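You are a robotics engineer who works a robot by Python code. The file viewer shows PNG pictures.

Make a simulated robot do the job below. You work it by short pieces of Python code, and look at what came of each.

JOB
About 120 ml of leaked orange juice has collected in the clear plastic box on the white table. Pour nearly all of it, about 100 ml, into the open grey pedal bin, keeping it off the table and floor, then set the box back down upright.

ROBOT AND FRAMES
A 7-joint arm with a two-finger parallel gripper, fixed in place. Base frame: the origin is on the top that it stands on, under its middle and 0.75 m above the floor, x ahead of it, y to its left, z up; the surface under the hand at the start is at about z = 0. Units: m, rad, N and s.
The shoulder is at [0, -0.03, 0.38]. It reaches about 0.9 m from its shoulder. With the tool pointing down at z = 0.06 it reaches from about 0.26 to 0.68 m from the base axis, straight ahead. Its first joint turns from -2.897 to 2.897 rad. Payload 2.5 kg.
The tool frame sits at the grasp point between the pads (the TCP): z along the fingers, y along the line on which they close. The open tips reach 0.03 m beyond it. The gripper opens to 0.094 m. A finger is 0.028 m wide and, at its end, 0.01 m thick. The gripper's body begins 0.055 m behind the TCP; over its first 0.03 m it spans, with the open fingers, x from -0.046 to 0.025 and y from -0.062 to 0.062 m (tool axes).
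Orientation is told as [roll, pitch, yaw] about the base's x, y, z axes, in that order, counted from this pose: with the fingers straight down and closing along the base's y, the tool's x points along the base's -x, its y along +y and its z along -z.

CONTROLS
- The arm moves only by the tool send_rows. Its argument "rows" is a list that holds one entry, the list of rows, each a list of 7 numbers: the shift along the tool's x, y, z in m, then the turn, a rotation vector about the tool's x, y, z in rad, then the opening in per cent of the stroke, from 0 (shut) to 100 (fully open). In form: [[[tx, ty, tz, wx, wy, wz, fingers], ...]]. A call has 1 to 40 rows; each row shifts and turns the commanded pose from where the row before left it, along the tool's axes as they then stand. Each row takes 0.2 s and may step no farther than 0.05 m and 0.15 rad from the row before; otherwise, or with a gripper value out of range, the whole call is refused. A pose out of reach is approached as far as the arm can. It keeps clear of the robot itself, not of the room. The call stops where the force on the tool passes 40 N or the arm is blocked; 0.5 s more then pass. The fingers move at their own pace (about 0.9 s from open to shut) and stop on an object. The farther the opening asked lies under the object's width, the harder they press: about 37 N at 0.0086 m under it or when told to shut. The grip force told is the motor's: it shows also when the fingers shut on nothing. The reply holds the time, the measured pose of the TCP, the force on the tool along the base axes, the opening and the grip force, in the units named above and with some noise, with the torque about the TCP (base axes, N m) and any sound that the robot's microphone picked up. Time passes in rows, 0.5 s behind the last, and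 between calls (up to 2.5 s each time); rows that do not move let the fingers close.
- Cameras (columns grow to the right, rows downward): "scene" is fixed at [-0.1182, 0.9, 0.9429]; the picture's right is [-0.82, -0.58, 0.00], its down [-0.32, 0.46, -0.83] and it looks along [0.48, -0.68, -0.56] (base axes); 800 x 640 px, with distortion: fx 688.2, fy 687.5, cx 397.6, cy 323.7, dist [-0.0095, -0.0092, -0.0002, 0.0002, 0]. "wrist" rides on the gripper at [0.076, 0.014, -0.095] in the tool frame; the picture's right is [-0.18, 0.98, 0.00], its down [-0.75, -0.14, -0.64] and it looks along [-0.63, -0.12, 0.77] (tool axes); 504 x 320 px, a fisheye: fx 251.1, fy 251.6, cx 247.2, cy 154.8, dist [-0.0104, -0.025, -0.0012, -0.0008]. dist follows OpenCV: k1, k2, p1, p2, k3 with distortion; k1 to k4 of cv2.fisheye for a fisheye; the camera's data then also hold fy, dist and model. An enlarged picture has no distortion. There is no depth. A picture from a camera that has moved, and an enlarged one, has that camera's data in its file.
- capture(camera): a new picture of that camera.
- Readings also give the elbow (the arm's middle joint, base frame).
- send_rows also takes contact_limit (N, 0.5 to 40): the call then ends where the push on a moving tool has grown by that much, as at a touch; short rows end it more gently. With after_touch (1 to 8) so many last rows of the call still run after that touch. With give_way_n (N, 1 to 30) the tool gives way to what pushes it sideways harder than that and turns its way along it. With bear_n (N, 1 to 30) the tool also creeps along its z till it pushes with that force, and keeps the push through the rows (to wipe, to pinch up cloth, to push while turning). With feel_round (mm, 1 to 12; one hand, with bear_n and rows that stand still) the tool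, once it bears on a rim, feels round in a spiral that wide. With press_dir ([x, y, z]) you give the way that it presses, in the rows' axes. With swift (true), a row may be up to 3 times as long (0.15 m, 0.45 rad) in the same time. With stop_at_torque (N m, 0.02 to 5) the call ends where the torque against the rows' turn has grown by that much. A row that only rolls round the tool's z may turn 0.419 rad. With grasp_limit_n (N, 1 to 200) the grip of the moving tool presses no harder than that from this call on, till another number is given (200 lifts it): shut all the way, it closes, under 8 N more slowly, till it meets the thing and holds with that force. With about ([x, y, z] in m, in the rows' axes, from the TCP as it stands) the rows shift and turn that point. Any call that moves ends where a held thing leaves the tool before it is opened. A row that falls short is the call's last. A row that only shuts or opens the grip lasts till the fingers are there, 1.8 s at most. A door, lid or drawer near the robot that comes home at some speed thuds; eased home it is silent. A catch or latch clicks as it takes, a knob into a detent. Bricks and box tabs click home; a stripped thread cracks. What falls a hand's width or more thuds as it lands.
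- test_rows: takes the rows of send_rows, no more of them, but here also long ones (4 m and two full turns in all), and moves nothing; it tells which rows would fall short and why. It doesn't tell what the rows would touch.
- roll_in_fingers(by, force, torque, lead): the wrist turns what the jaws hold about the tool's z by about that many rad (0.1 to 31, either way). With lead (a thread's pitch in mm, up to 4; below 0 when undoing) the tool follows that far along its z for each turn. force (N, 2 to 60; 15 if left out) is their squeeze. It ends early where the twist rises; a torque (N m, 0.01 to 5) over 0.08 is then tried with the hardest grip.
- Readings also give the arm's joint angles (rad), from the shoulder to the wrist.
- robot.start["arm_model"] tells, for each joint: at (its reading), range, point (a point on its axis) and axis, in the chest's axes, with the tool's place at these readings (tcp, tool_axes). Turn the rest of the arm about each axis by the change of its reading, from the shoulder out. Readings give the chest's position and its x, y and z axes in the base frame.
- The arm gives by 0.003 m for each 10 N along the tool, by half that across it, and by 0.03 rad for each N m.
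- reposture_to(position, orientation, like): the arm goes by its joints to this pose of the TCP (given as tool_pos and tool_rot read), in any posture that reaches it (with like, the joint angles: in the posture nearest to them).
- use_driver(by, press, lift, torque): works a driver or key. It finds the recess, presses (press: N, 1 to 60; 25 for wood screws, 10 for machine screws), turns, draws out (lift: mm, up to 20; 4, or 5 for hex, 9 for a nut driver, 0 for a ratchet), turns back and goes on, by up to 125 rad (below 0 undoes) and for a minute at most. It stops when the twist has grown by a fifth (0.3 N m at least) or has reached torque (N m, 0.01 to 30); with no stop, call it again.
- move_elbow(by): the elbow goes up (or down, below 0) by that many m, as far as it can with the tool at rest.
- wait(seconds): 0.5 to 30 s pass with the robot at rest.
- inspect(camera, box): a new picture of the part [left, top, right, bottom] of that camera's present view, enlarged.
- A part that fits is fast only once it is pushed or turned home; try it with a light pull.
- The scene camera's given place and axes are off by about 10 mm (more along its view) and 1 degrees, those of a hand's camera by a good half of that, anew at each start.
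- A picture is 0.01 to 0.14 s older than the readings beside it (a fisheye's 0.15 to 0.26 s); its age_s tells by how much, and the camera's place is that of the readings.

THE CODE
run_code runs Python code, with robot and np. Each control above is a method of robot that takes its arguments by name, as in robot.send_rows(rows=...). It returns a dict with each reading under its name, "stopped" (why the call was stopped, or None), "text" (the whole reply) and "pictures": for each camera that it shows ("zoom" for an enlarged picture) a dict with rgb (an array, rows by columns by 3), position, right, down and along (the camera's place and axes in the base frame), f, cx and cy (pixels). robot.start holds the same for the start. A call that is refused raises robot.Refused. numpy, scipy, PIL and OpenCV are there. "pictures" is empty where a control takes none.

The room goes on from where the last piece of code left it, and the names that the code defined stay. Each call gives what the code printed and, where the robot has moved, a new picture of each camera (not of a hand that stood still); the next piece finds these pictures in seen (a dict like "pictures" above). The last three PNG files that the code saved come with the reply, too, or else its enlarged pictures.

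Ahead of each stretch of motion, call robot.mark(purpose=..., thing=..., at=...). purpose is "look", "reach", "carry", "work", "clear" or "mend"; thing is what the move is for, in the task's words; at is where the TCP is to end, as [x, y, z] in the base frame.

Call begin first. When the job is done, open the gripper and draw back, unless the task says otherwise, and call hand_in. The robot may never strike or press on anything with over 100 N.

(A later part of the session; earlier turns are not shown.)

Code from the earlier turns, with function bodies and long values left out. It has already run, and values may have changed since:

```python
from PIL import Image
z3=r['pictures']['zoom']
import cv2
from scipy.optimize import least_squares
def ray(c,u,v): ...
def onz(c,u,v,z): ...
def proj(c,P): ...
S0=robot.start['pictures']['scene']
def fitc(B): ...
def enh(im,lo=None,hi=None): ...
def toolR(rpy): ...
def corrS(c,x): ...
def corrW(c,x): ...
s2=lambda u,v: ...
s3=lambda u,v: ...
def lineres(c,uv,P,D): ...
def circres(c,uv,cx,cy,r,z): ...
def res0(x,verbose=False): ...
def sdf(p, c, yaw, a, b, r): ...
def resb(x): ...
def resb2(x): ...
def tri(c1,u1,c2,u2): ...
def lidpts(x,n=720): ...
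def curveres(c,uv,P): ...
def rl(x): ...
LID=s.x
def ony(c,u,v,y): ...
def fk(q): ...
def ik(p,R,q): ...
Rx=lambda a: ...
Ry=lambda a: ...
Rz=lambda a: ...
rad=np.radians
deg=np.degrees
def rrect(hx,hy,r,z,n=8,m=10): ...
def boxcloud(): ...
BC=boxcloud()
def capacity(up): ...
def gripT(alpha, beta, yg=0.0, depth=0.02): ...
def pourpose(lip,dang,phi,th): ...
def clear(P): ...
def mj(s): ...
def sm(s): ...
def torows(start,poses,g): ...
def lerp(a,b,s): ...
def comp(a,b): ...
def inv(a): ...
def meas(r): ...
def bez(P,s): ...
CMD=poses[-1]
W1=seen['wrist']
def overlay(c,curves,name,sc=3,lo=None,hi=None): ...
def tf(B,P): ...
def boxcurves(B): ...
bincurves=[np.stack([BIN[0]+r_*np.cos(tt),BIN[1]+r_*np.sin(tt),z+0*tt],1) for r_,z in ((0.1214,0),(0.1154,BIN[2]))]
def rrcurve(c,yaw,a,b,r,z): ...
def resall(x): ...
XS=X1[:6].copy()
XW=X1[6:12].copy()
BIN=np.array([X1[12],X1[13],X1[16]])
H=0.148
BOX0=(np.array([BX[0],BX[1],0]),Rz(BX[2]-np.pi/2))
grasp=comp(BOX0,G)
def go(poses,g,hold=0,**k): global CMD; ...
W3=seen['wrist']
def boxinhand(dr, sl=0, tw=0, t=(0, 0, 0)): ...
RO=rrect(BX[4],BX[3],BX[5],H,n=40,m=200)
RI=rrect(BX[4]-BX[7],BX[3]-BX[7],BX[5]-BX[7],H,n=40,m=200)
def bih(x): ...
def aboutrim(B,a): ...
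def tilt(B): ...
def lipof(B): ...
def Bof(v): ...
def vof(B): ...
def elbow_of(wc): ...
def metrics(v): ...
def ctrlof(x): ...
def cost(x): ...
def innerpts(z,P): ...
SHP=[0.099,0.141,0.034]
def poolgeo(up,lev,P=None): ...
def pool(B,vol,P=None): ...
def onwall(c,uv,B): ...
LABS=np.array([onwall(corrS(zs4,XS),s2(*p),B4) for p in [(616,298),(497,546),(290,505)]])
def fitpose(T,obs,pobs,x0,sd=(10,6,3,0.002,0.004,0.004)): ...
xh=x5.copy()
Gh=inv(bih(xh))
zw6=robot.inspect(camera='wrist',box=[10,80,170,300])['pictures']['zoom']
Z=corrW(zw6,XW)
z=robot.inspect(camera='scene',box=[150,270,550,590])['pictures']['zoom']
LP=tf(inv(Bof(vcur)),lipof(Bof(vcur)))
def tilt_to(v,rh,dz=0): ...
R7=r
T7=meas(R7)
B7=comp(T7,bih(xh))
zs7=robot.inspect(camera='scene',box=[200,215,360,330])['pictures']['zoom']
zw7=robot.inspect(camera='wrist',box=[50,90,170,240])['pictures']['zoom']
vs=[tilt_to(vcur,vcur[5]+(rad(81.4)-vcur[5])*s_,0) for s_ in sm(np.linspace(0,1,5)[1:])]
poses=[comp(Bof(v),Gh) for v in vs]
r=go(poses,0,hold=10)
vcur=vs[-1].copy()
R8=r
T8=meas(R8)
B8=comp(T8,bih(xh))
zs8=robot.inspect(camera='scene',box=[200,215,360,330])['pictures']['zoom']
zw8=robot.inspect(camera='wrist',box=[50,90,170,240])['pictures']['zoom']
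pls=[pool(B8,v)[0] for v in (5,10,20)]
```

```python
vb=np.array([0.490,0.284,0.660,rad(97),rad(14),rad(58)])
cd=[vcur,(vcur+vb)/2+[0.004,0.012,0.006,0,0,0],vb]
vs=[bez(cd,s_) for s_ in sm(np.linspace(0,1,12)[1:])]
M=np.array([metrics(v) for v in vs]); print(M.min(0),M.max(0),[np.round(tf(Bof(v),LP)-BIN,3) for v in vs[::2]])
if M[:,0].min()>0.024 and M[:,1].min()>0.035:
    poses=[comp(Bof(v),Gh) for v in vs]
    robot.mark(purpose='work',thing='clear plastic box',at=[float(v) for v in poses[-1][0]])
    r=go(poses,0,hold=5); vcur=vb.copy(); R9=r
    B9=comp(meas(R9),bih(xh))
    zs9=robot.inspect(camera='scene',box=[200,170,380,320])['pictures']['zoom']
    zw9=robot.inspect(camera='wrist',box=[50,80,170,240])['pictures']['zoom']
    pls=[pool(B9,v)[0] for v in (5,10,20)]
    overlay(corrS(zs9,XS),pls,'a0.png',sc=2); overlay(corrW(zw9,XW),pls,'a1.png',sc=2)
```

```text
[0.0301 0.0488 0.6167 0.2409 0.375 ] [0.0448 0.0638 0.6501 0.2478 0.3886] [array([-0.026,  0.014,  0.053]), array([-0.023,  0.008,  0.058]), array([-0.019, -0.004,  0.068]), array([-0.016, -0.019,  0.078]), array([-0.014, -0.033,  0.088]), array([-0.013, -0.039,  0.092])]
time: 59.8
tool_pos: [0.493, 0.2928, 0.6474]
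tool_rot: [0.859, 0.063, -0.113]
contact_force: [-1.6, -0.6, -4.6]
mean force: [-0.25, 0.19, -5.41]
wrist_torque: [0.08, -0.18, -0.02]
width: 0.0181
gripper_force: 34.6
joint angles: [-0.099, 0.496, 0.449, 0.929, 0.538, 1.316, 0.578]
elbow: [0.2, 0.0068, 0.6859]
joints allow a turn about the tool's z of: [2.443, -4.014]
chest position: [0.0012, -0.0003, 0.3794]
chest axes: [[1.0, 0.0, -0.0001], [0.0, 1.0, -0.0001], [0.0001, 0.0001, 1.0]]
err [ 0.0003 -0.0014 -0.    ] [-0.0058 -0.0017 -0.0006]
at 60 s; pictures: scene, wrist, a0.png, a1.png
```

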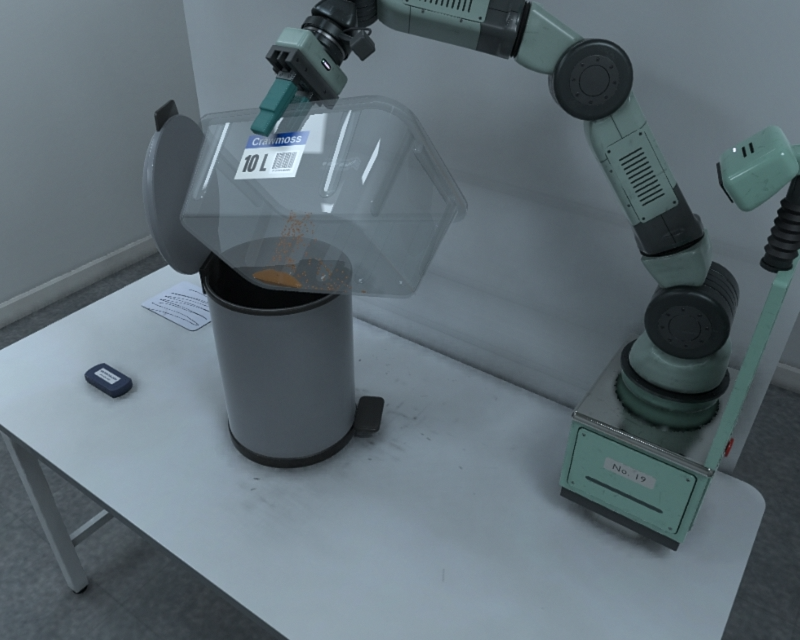

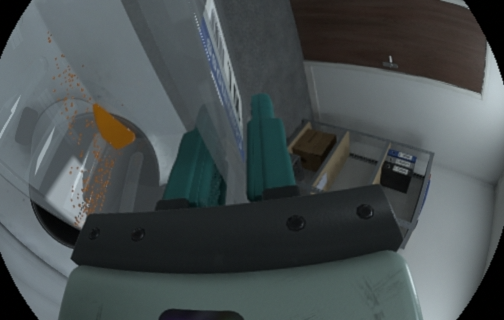

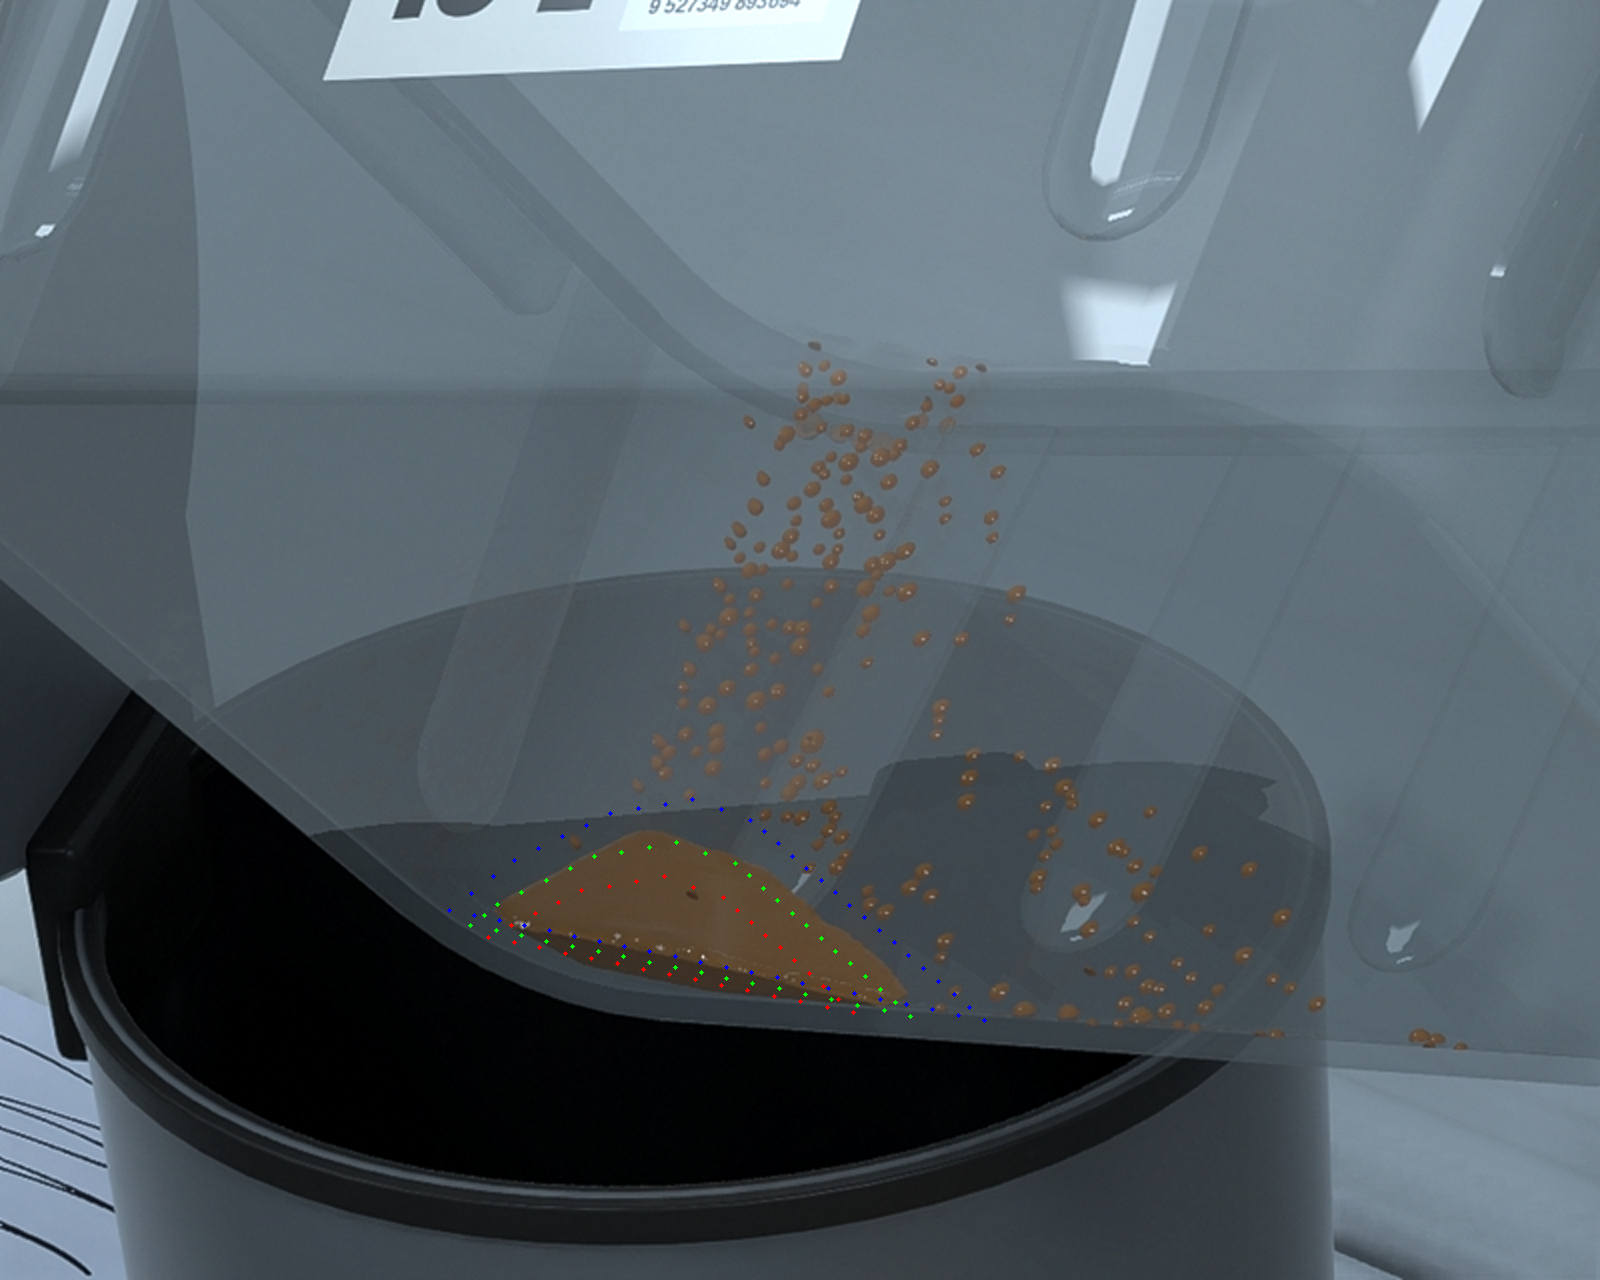

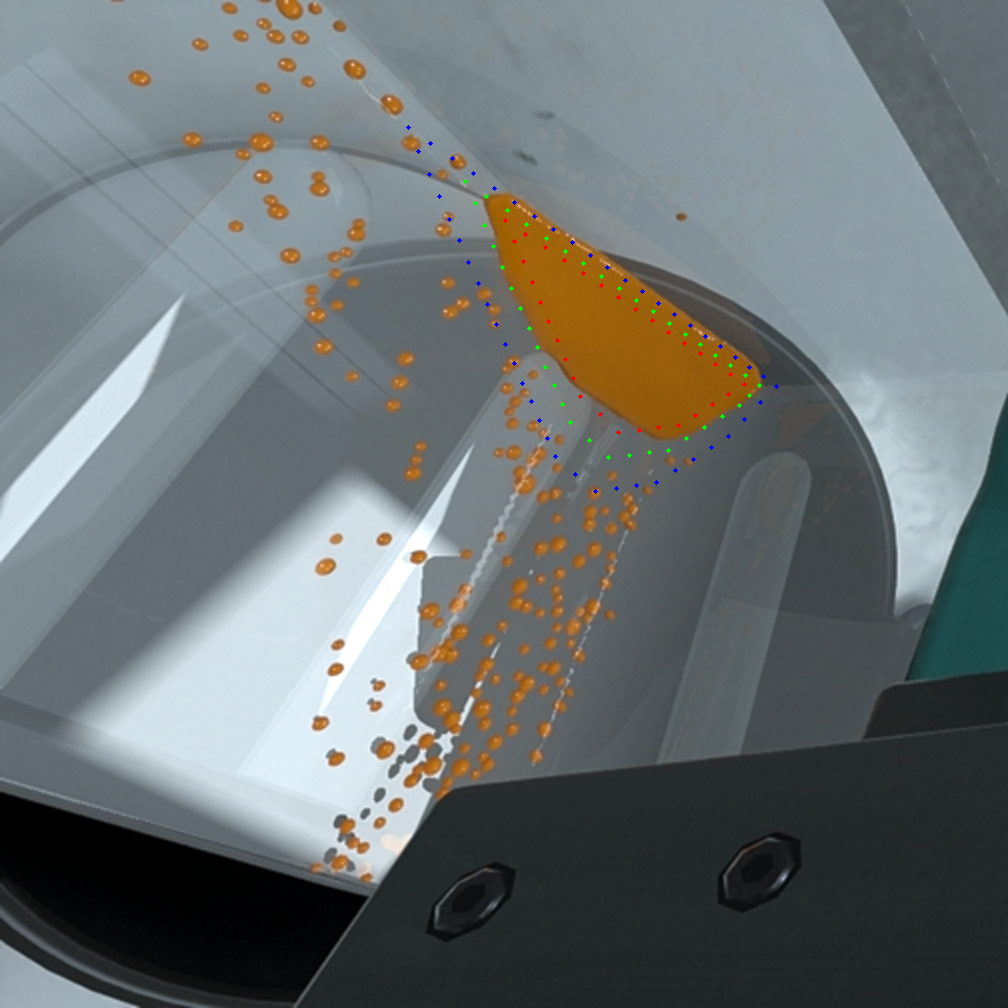

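```python
BOXT=(BOX0[0]+BOX0[1][:,0]*0.010+BOX0[1][:,1]*0.002,BOX0[1]); vT=vof(BOXT)
v0=vcur.copy(); v1=vT+[0.008,0.008,0.09,0,0,0]
alts=[bih(xh),bih(xh+[17,-2,-0.9,0,0,0])]
def ctrlof(x):
    a=v0+(v1-v0)/3; b=v0+(v1-v0)*2/3
    a[:3]+=x[:3]; b[:3]+=x[3:6]; a[3]+=x[6]/0.2; b[3]+=x[7]/0.2
    a[4]=rad(13); b[4]=rad(3); a[5]=rad(36); b[5]=rad(16)
    return [v0,a,b,v1]
def cost(x):
    o=list(x*1.0)
    for s_ in np.linspace(0.04,0.95,16):
        m=metrics(bez(ctrlof(x),s_))
        o+=[30*max(0,(0.055 if s_>0.2 else 0.033)-m[0]),30*max(0,m[2]-0.664),20*max(0,0.195-m[3])]
    return o
s=least_squares(cost,np.r_[-0.06,0.06,0.15,0.02,0.06,0.05,0,0],x_scale=0.02,max_nfev=40); cc=ctrlof(s.x)
def housing(P):
    d=np.maximum(np.abs(P-[0,0,0.12])-[0.105,0.135,0.125],0); return np.linalg.norm(d,axis=1).min()
q=np.array(R9['joint angles'])
for s_ in np.linspace(0,1,15):
    v=bez(cc,s_); q,e=ik(*comp(Bof(v),Gh),q); print('%.2f'%s_,v[:3],np.round(deg(v[3:]),1),np.round(metrics(v),3),np.round(q,2),round(housing(tf(Bof(v),BC)),3))
vs=[bez(cc,s_) for s_ in sm(np.linspace(0,1,33)[1:])]
poses=[comp(Bof(v),Gh) for v in vs]; rows=torows(CMD,poses,0); A=np.array(rows)
print(np.linalg.norm(A[:,:3],axis=1).max(),np.linalg.norm(A[:,3:6],axis=1).max())
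print(robot.test_rows(rows=[rows])['text'])
print('housing gap before/after',housing(tf(BOX0,BC)),housing(tf(BOXT,BC)))
print('housing corner',tri(corrS(z3,XS),(200,447),corrW(W1,XW),s3(317,388)),tri(corrS(z3,XS),(229,256),corrW(W3,XW),s3(222,718)))
```

```text
0.00 [0.49  0.284 0.66 ] [97. 14. 58.] [0.03  0.064 0.65  0.241 0.375] [-0.1   0.49  0.44  0.93  0.55  1.31  0.57] 0.308
0.07 [0.4658 0.3312 0.667 ] [90.9 13.7 53.3] [0.038 0.077 0.652 0.22  0.383] [-0.27  0.46  0.38  0.92  0.42  1.25  0.76] 0.317
0.14 [0.4464 0.3702 0.6649] [85.  13.1 48.7] [0.049 0.091 0.657 0.207 0.383] [-0.43  0.46  0.31  0.88  0.28  1.23  0.95] 0.323
0.21 [0.4311 0.4015 0.6545] [79.3 12.3 44.2] [0.054 0.104 0.661 0.2   0.377] [-0.58  0.49  0.24  0.84  0.15  1.24  1.11] 0.324
0.29 [0.419  0.4256 0.6367] [73.9 11.3 39.7] [0.055 0.116 0.664 0.196 0.366] [-0.69  0.52  0.17  0.81  0.04  1.26  1.26] 0.323
0.36 [0.4093 0.443  0.6124] [68.5 10.2 35.3] [0.055 0.125 0.665 0.195 0.35 ] [-0.79  0.56  0.12  0.8  -0.05  1.28  1.38] 0.318
0.43 [0.4012 0.4544 0.5823] [63.4  9.  31. ] [0.056 0.133 0.662 0.194 0.329] [-0.86  0.59  0.07  0.83 -0.11  1.3   1.49] 0.306
0.50 [0.3939 0.46   0.5472] [58.3  7.8 26.8] [0.06  0.143 0.657 0.194 0.305] [-0.92  0.61  0.03  0.88 -0.16  1.3   1.59] 0.288
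0.57 [0.3866 0.4606 0.5081] [53.3  6.5 22.6] [0.064 0.158 0.648 0.196 0.278] [-0.96  0.63 -0.    0.95 -0.2   1.3   1.69] 0.264
0.64 [0.3784 0.4565 0.4657] [48.4  5.2 18.6] [0.063 0.176 0.638 0.198 0.249] [-0.99  0.66 -0.03  1.03 -0.22  1.28  1.79] 0.235
0.71 [0.3686 0.4484 0.4209] [43.6  3.9 14.6] [0.059 0.2   0.625 0.202 0.218] [-1.02  0.68 -0.06  1.12 -0.22  1.26  1.88] 0.201
0.79 [0.3564 0.4367 0.3745] [38.8  2.7 10.8] [0.055 0.231 0.61  0.207 0.186] [-1.04  0.71 -0.07  1.21 -0.22  1.23  1.97] 0.163
0.86 [0.3408 0.422  0.3273] [33.9  1.7  7.1] [0.072 0.267 0.593 0.213 0.154] [-1.05  0.74 -0.09  1.31 -0.2   1.2   2.06] 0.121
0.93 [0.3212 0.4047 0.2802] [29.1  0.7  3.5] [0.095 0.311 0.575 0.22  0.121] [-1.07  0.77 -0.09  1.41 -0.17  1.15  2.14] 0.077
1.00 [0.2967 0.3854 0.234 ] [24.2  0.   0. ] [0.125 0.362 0.554 0.228 0.09 ] [-1.07  0.81 -0.09  1.51 -0.13  1.09  2.22] 0.034
0.02901485519574998 0.07120163461651058
every row is in reach
housing gap before/after 0.012920133820925434 0.023071139040666953
housing corner (array([0.0892, 0.1282, 0.0621]), np.float64(0.006579554977805872)) (array([0.1029, 0.1181, 0.2309]), np.float64(0.010498867058028776))
at 62 s; pictures: scene, wrist
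```

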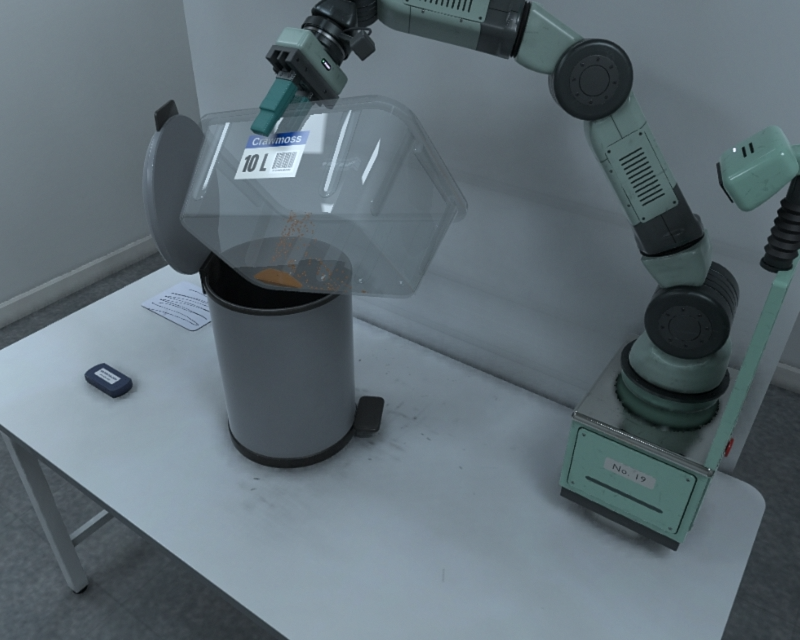

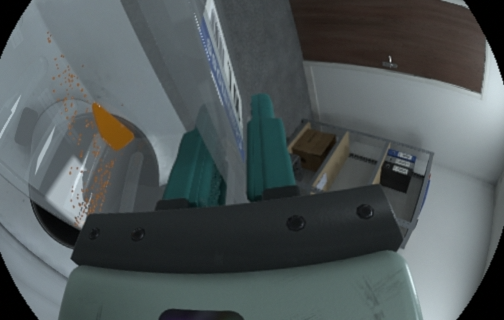

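```python
robot.mark(purpose='carry',thing='clear plastic box',at=[float(v) for v in comp(BOXT,Gh)[0]])
r=go(poses,0,hold=3); vcur=vs[-1].copy(); R10=r; T10=meas(R10)
zs10=robot.inspect(camera='scene',box=[290,370,570,640])['pictures']['zoom']
x10=xh+[17*(r['width']>0.0195),0,0,0,0,0]
B10=comp(T10,bih(x10))
overlay(corrS(zs10,XS),boxcurves(B10),'a0.png',sc=2,lo=40,hi=150)
zw10=robot.inspect(camera='wrist',box=[40,0,260,220])['pictures']['zoom']
overlay(corrW(zw10,XW),boxcurves(B10)+[tf(B10,LABS)],'a1.png',sc=2)
```

```text
time: 69.2
tool_pos: [0.2967, 0.3782, 0.2208]
tool_rot: [-0.113, -0.288, -1.125]
contact_force: [-0.9, -0.1, -4.9]
mean force: [0.06, -0.03, -5.58]
wrist_torque: [0.19, -0.63, -0.02]
width: 0.0189
gripper_force: 35.9
joint angles: [-1.052, 0.806, -0.056, 1.508, -0.159, 1.086, 2.241]
elbow: [0.1416, 0.2195, 0.607]
joints allow a turn about the tool's z of: [1.571, -5.934]
chest position: [0.0012, -0.0003, 0.3794]
chest axes: [[1.0, 0.0, 0.0], [0.0, 1.0, -0.0001], [0.0, 0.0001, 1.0]]
err [0.0012 0.0008 0.001 ] [ 0.0037 -0.     -0.0004]
at 71 s; pictures: scene, wrist, a0.png, a1.png
```

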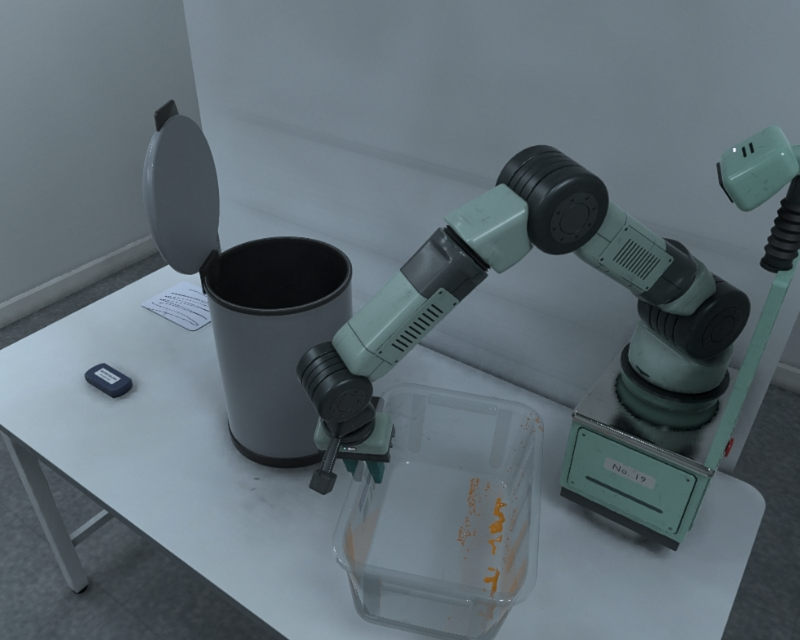

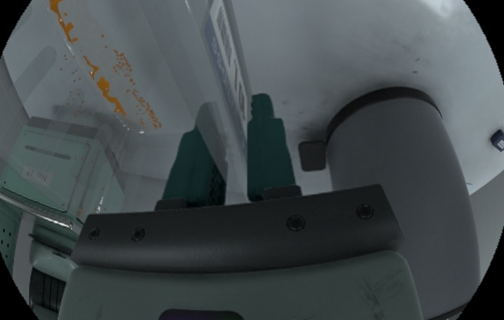

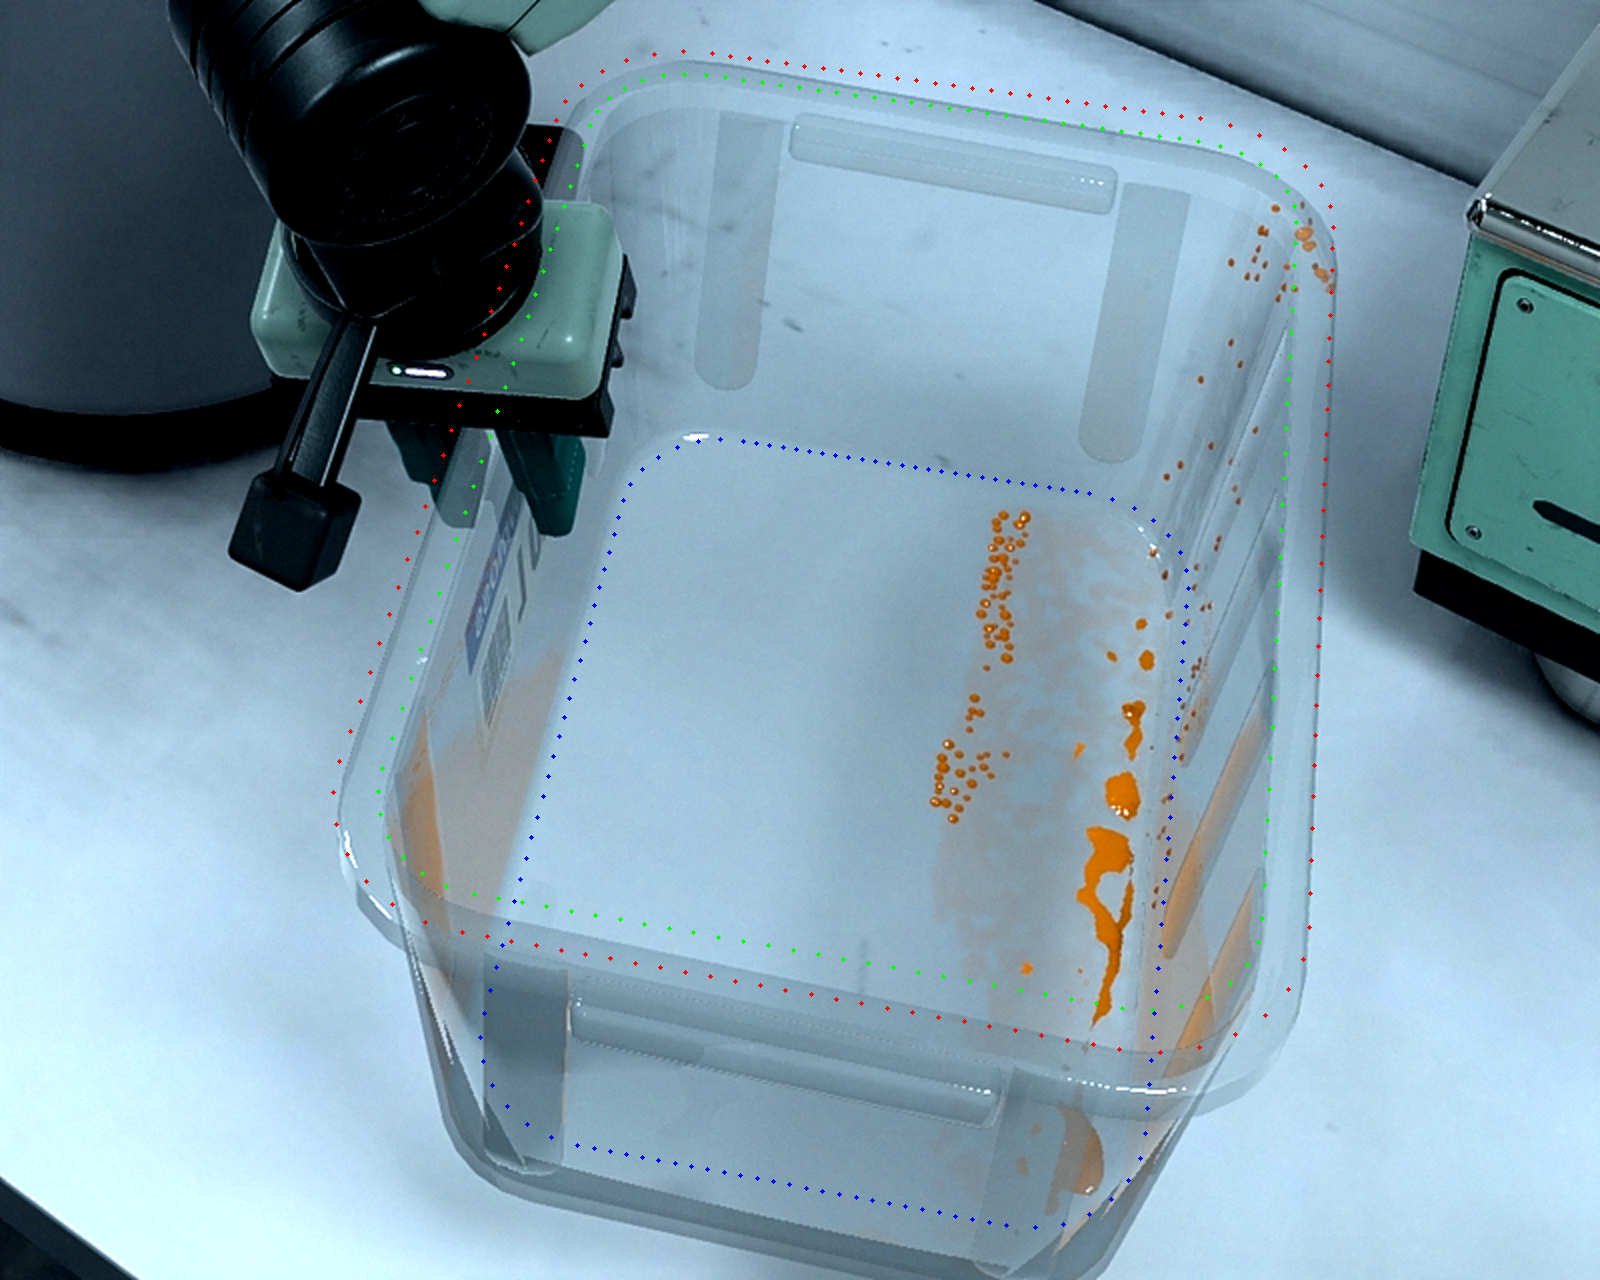

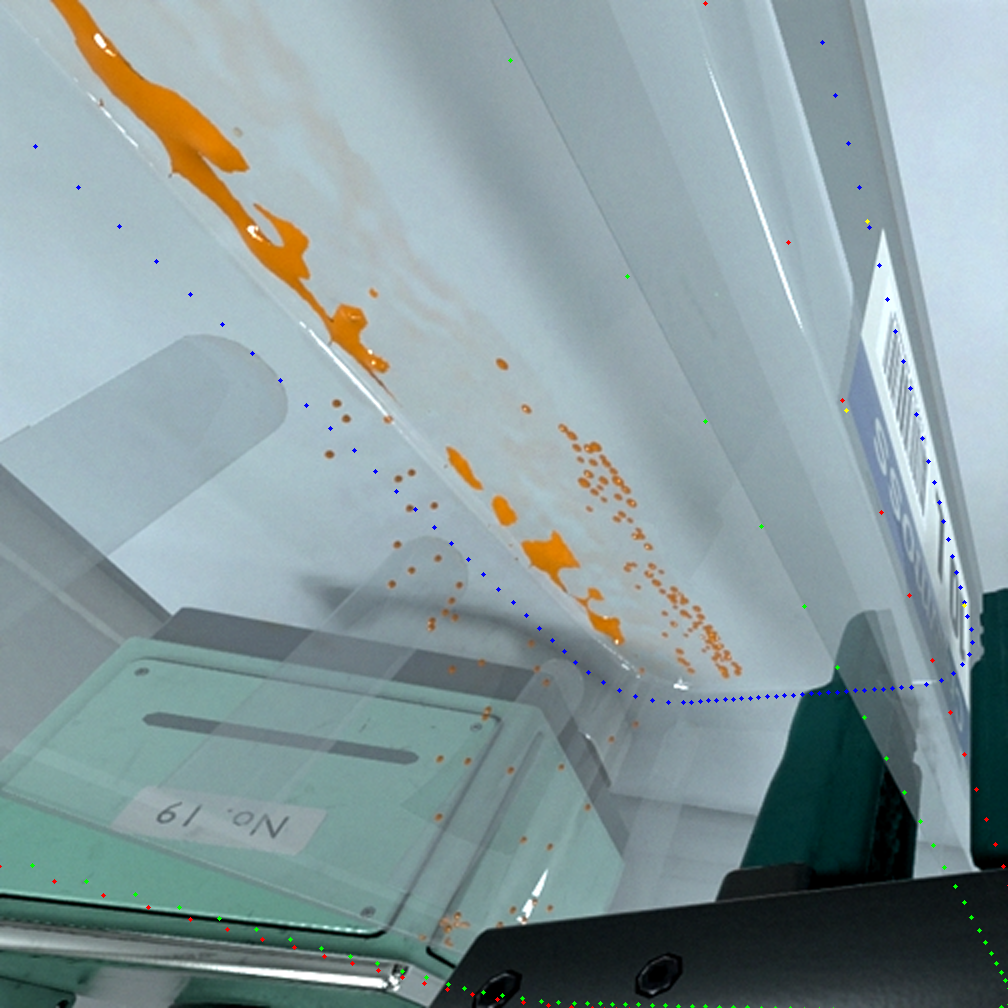

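```python
Z=corrS(zs10,XS)
obs=[(Z,[s2(*p) for p in [(690,60),(900,95),(1210,147),(1300,192),(1336,270),(1322,600),(1306,950),(400,605),(343,795),(500,957),(1110,1090)]],RO,0.001),
     (Z,[s2(*p) for p in [(490,918),(800,985),(1085,1043),(1170,1052)]],RI,0.001),
     (corrW(zw10,XW),[s2(*p) for p in [(493,0),(700,410),(838,670)]],RI,0.01)]
x10=fitpose(T10,obs,[],xh+[2,0,0,0,0,0])
B10=comp(T10,bih(x10)); print(vof(B10)[:3],deg(vof(B10)[3:]),tf(B10,BC)[:,2].min())
print(comp(BOXT,inv(bih(x10)))[0],grasp[0])
z=robot.inspect(camera='scene',box=[290,370,570,640])['pictures']['zoom']
overlay(corrS(z,XS),boxcurves(B10),'a0.png',sc=2,lo=40,hi=150)
```

```text
[ 3.6798 -3.8317  0.8467 -0.0008  0.0008 -0.0049] [-0.2 -0.5  0.3  0.3  0.1 -0.1 -0.5  0.3 -1.  -2.  -1.3  0.5  0.8  0.2  0.6  0.3 -0.3 -0.1  0.1 -0.1 -0.  -0.9 -0.  -1. ]
[0.2961 0.3856 0.231 ] [23.9759 -0.4915  2.9502] 0.07479860341998316
[0.2888 0.3699 0.1339] [0.2823 0.3649 0.1293]
at 71 s; pictures: a0.png
```

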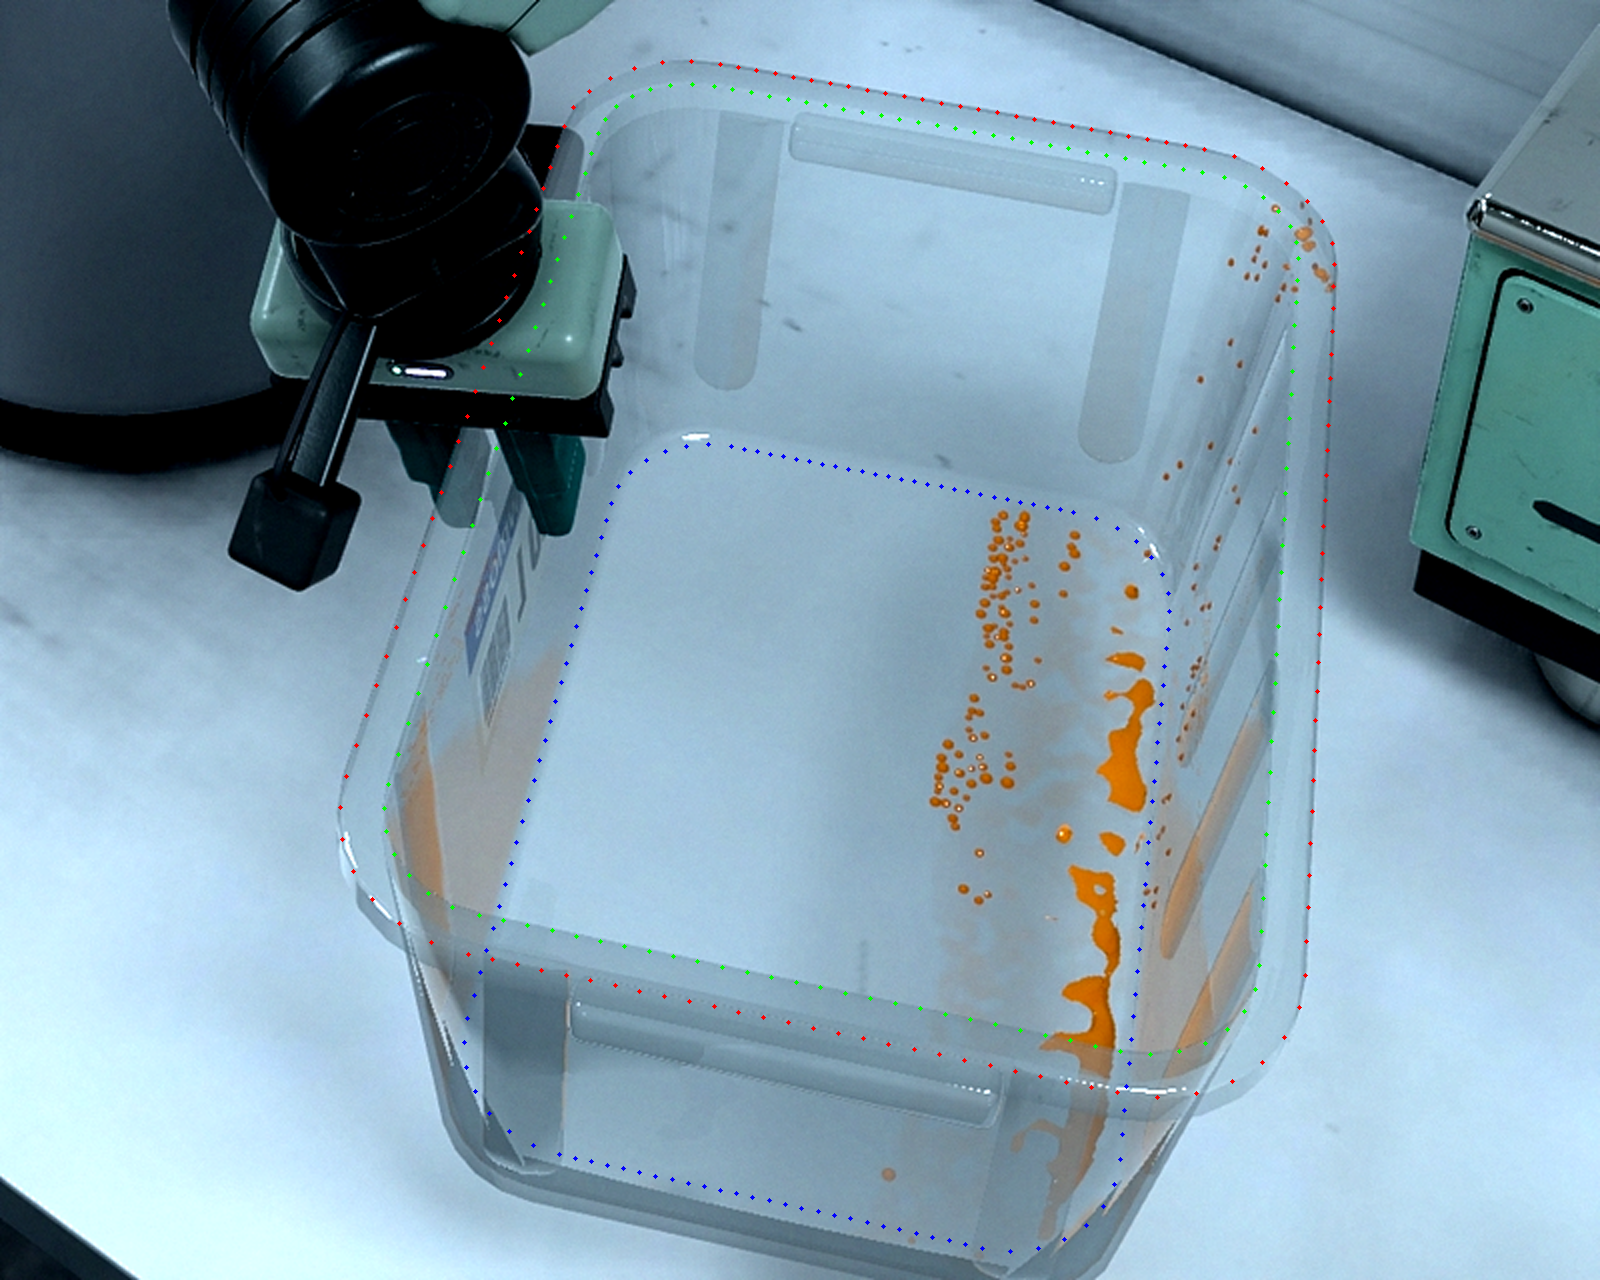

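```python
xe=x10.copy(); xe[0]=1.3
Tend=comp(BOXT,inv(bih(xe))); print(Tend[0])
robot.mark(purpose='carry',thing='clear plastic box',at=[float(v) for v in Tend[0]])
Tm=(Tend[0]+[0,0,0.018],Tend[1])
r=go([lerp(CMD,Tm,s_) for s_ in mj(np.linspace(0,1,10)[1:])],0)
if not r['stopped'] and r['width']<0.0197:
    Tl=(Tend[0]-[0,0,0.002],Tend[1])
    r=go([lerp(CMD,Tl,s_) for s_ in (0.2,0.4,0.57,0.72,0.84,0.93,1.0)],0,hold=3,contact_limit=7)
R11=r
```

```text
[0.2892 0.3701 0.1338]
time: 73.2
tool_pos: [0.2898, 0.371, 0.1513]
tool_rot: [-0.121, -0.282, -1.121]
contact_force: [-0.4, -0.5, -6.0]
wrist_torque: [0.22, -0.66, 0.01]
width: 0.0189
gripper_force: 36.2
joint angles: [-1.054, 0.909, -0.061, 1.552, -0.15, 0.941, 2.255]
elbow: [0.1554, 0.2375, 0.5753]
joints allow a turn about the tool's z of: [1.571, -5.934]
chest position: [0.0012, -0.0003, 0.3794]
chest axes: [[1.0, 0.0, 0.0], [0.0, 1.0, -0.0001], [0.0, 0.0001, 1.0]]
err [ 0.0006  0.0009 -0.0005] [-0.0011 -0.0029  0.0001]
time: 75.3
tool_pos: [0.2904, 0.3705, 0.1336]
tool_rot: [-0.136, -0.277, -1.118]
contact_force: [0.4, 0.8, -1.5]
mean force: [0.27, -0.08, -1.26]
wrist_torque: [0.1, -0.13, 0.0]
width: 0.0186
gripper_force: 35.6
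joint angles: [-1.047, 0.951, -0.058, 1.531, -0.143, 0.93, 2.246]
elbow: [0.1626, 0.2467, 0.5618]
joints allow a turn about the tool's z of: [1.571, -5.934]
chest position: [0.0012, -0.0003, 0.3794]
chest axes: [[1.0, 0.0, 0.0], [0.0, 1.0, 0.0], [0.0, 0.0, 1.0]]
err [0.0012 0.0004 0.0018] [-0.0029  0.0122 -0.0011]
at 75 s; pictures: scene, wrist
```

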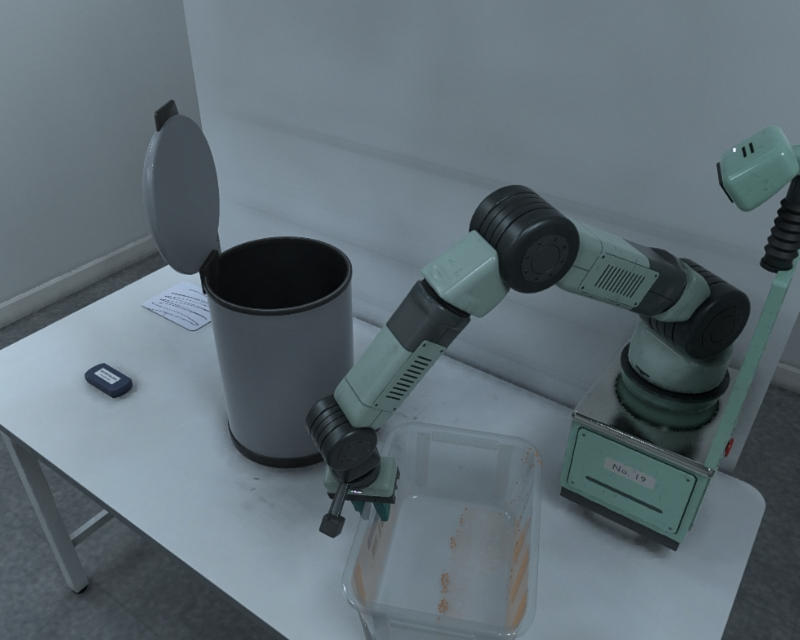

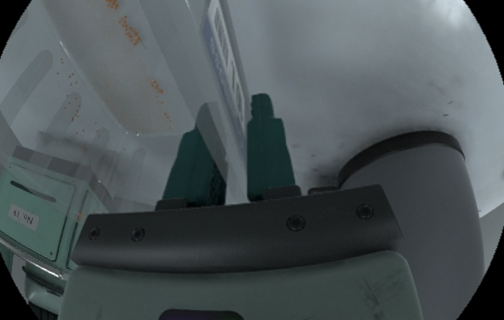

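```python
Tout=(CMD[0]-CMD[1][:,2]*0.13+[0,0,0.05],CMD[1])
robot.mark(purpose='clear',thing='clear plastic box',at=[float(v) for v in Tout[0]])
c0=CMD; ctrl=[c0[0],c0[0]-c0[1][:,2]*0.09,Tout[0]]
poses=[c0]*5+[(bez(ctrl,s_),c0[1]) for s_ in mj(np.linspace(0,1,11)[1:])]
r=go(poses,[30,50,75,100,100]+[100]*10); R12=r
z=robot.inspect(camera='scene',box=[300,400,620,640])['pictures']['zoom']; overlay(corrS(z,XS),boxcurves(BOXT)[:1],'a0.png',sc=2)
z=robot.inspect(camera='scene',box=[120,90,520,560])['pictures']['zoom']; overlay(corrS(z,XS),bincurves[1:]+[lidpts(LID,60)[0]],'a1.png',sc=2)
Sx=robot.capture(camera='scene')['pictures']['scene']
Image.fromarray(np.clip(np.abs(Sx['rgb'].astype(int)-S0['rgb'].astype(int))*4,0,255).astype(np.uint8)).save('a2.png')
```

```text
time: 80.0
tool_pos: [0.2899, 0.4101, 0.3059]
tool_rot: [-0.122, -0.276, -1.122]
contact_force: [0.4, 0.2, -0.3]
wrist_torque: [0.0, 0.03, 0.01]
width: 0.0937
gripper_force: 0.0
joint angles: [-1.089, 0.745, -0.066, 1.323, -0.117, 1.335, 2.215]
elbow: [0.1274, 0.2129, 0.6249]
joints allow a turn about the tool's z of: [1.571, -5.76]
chest position: [0.0012, -0.0003, 0.3794]
chest axes: [[1.0, 0.0, 0.0], [0.0, 1.0, 0.0], [0.0, 0.0, 1.0]]
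err [0.0018 0.001  0.0001] [ 0.0038  0.0005 -0.0012]
at 80 s; pictures: scene, wrist, a0.png, a1.png, a2.png
```

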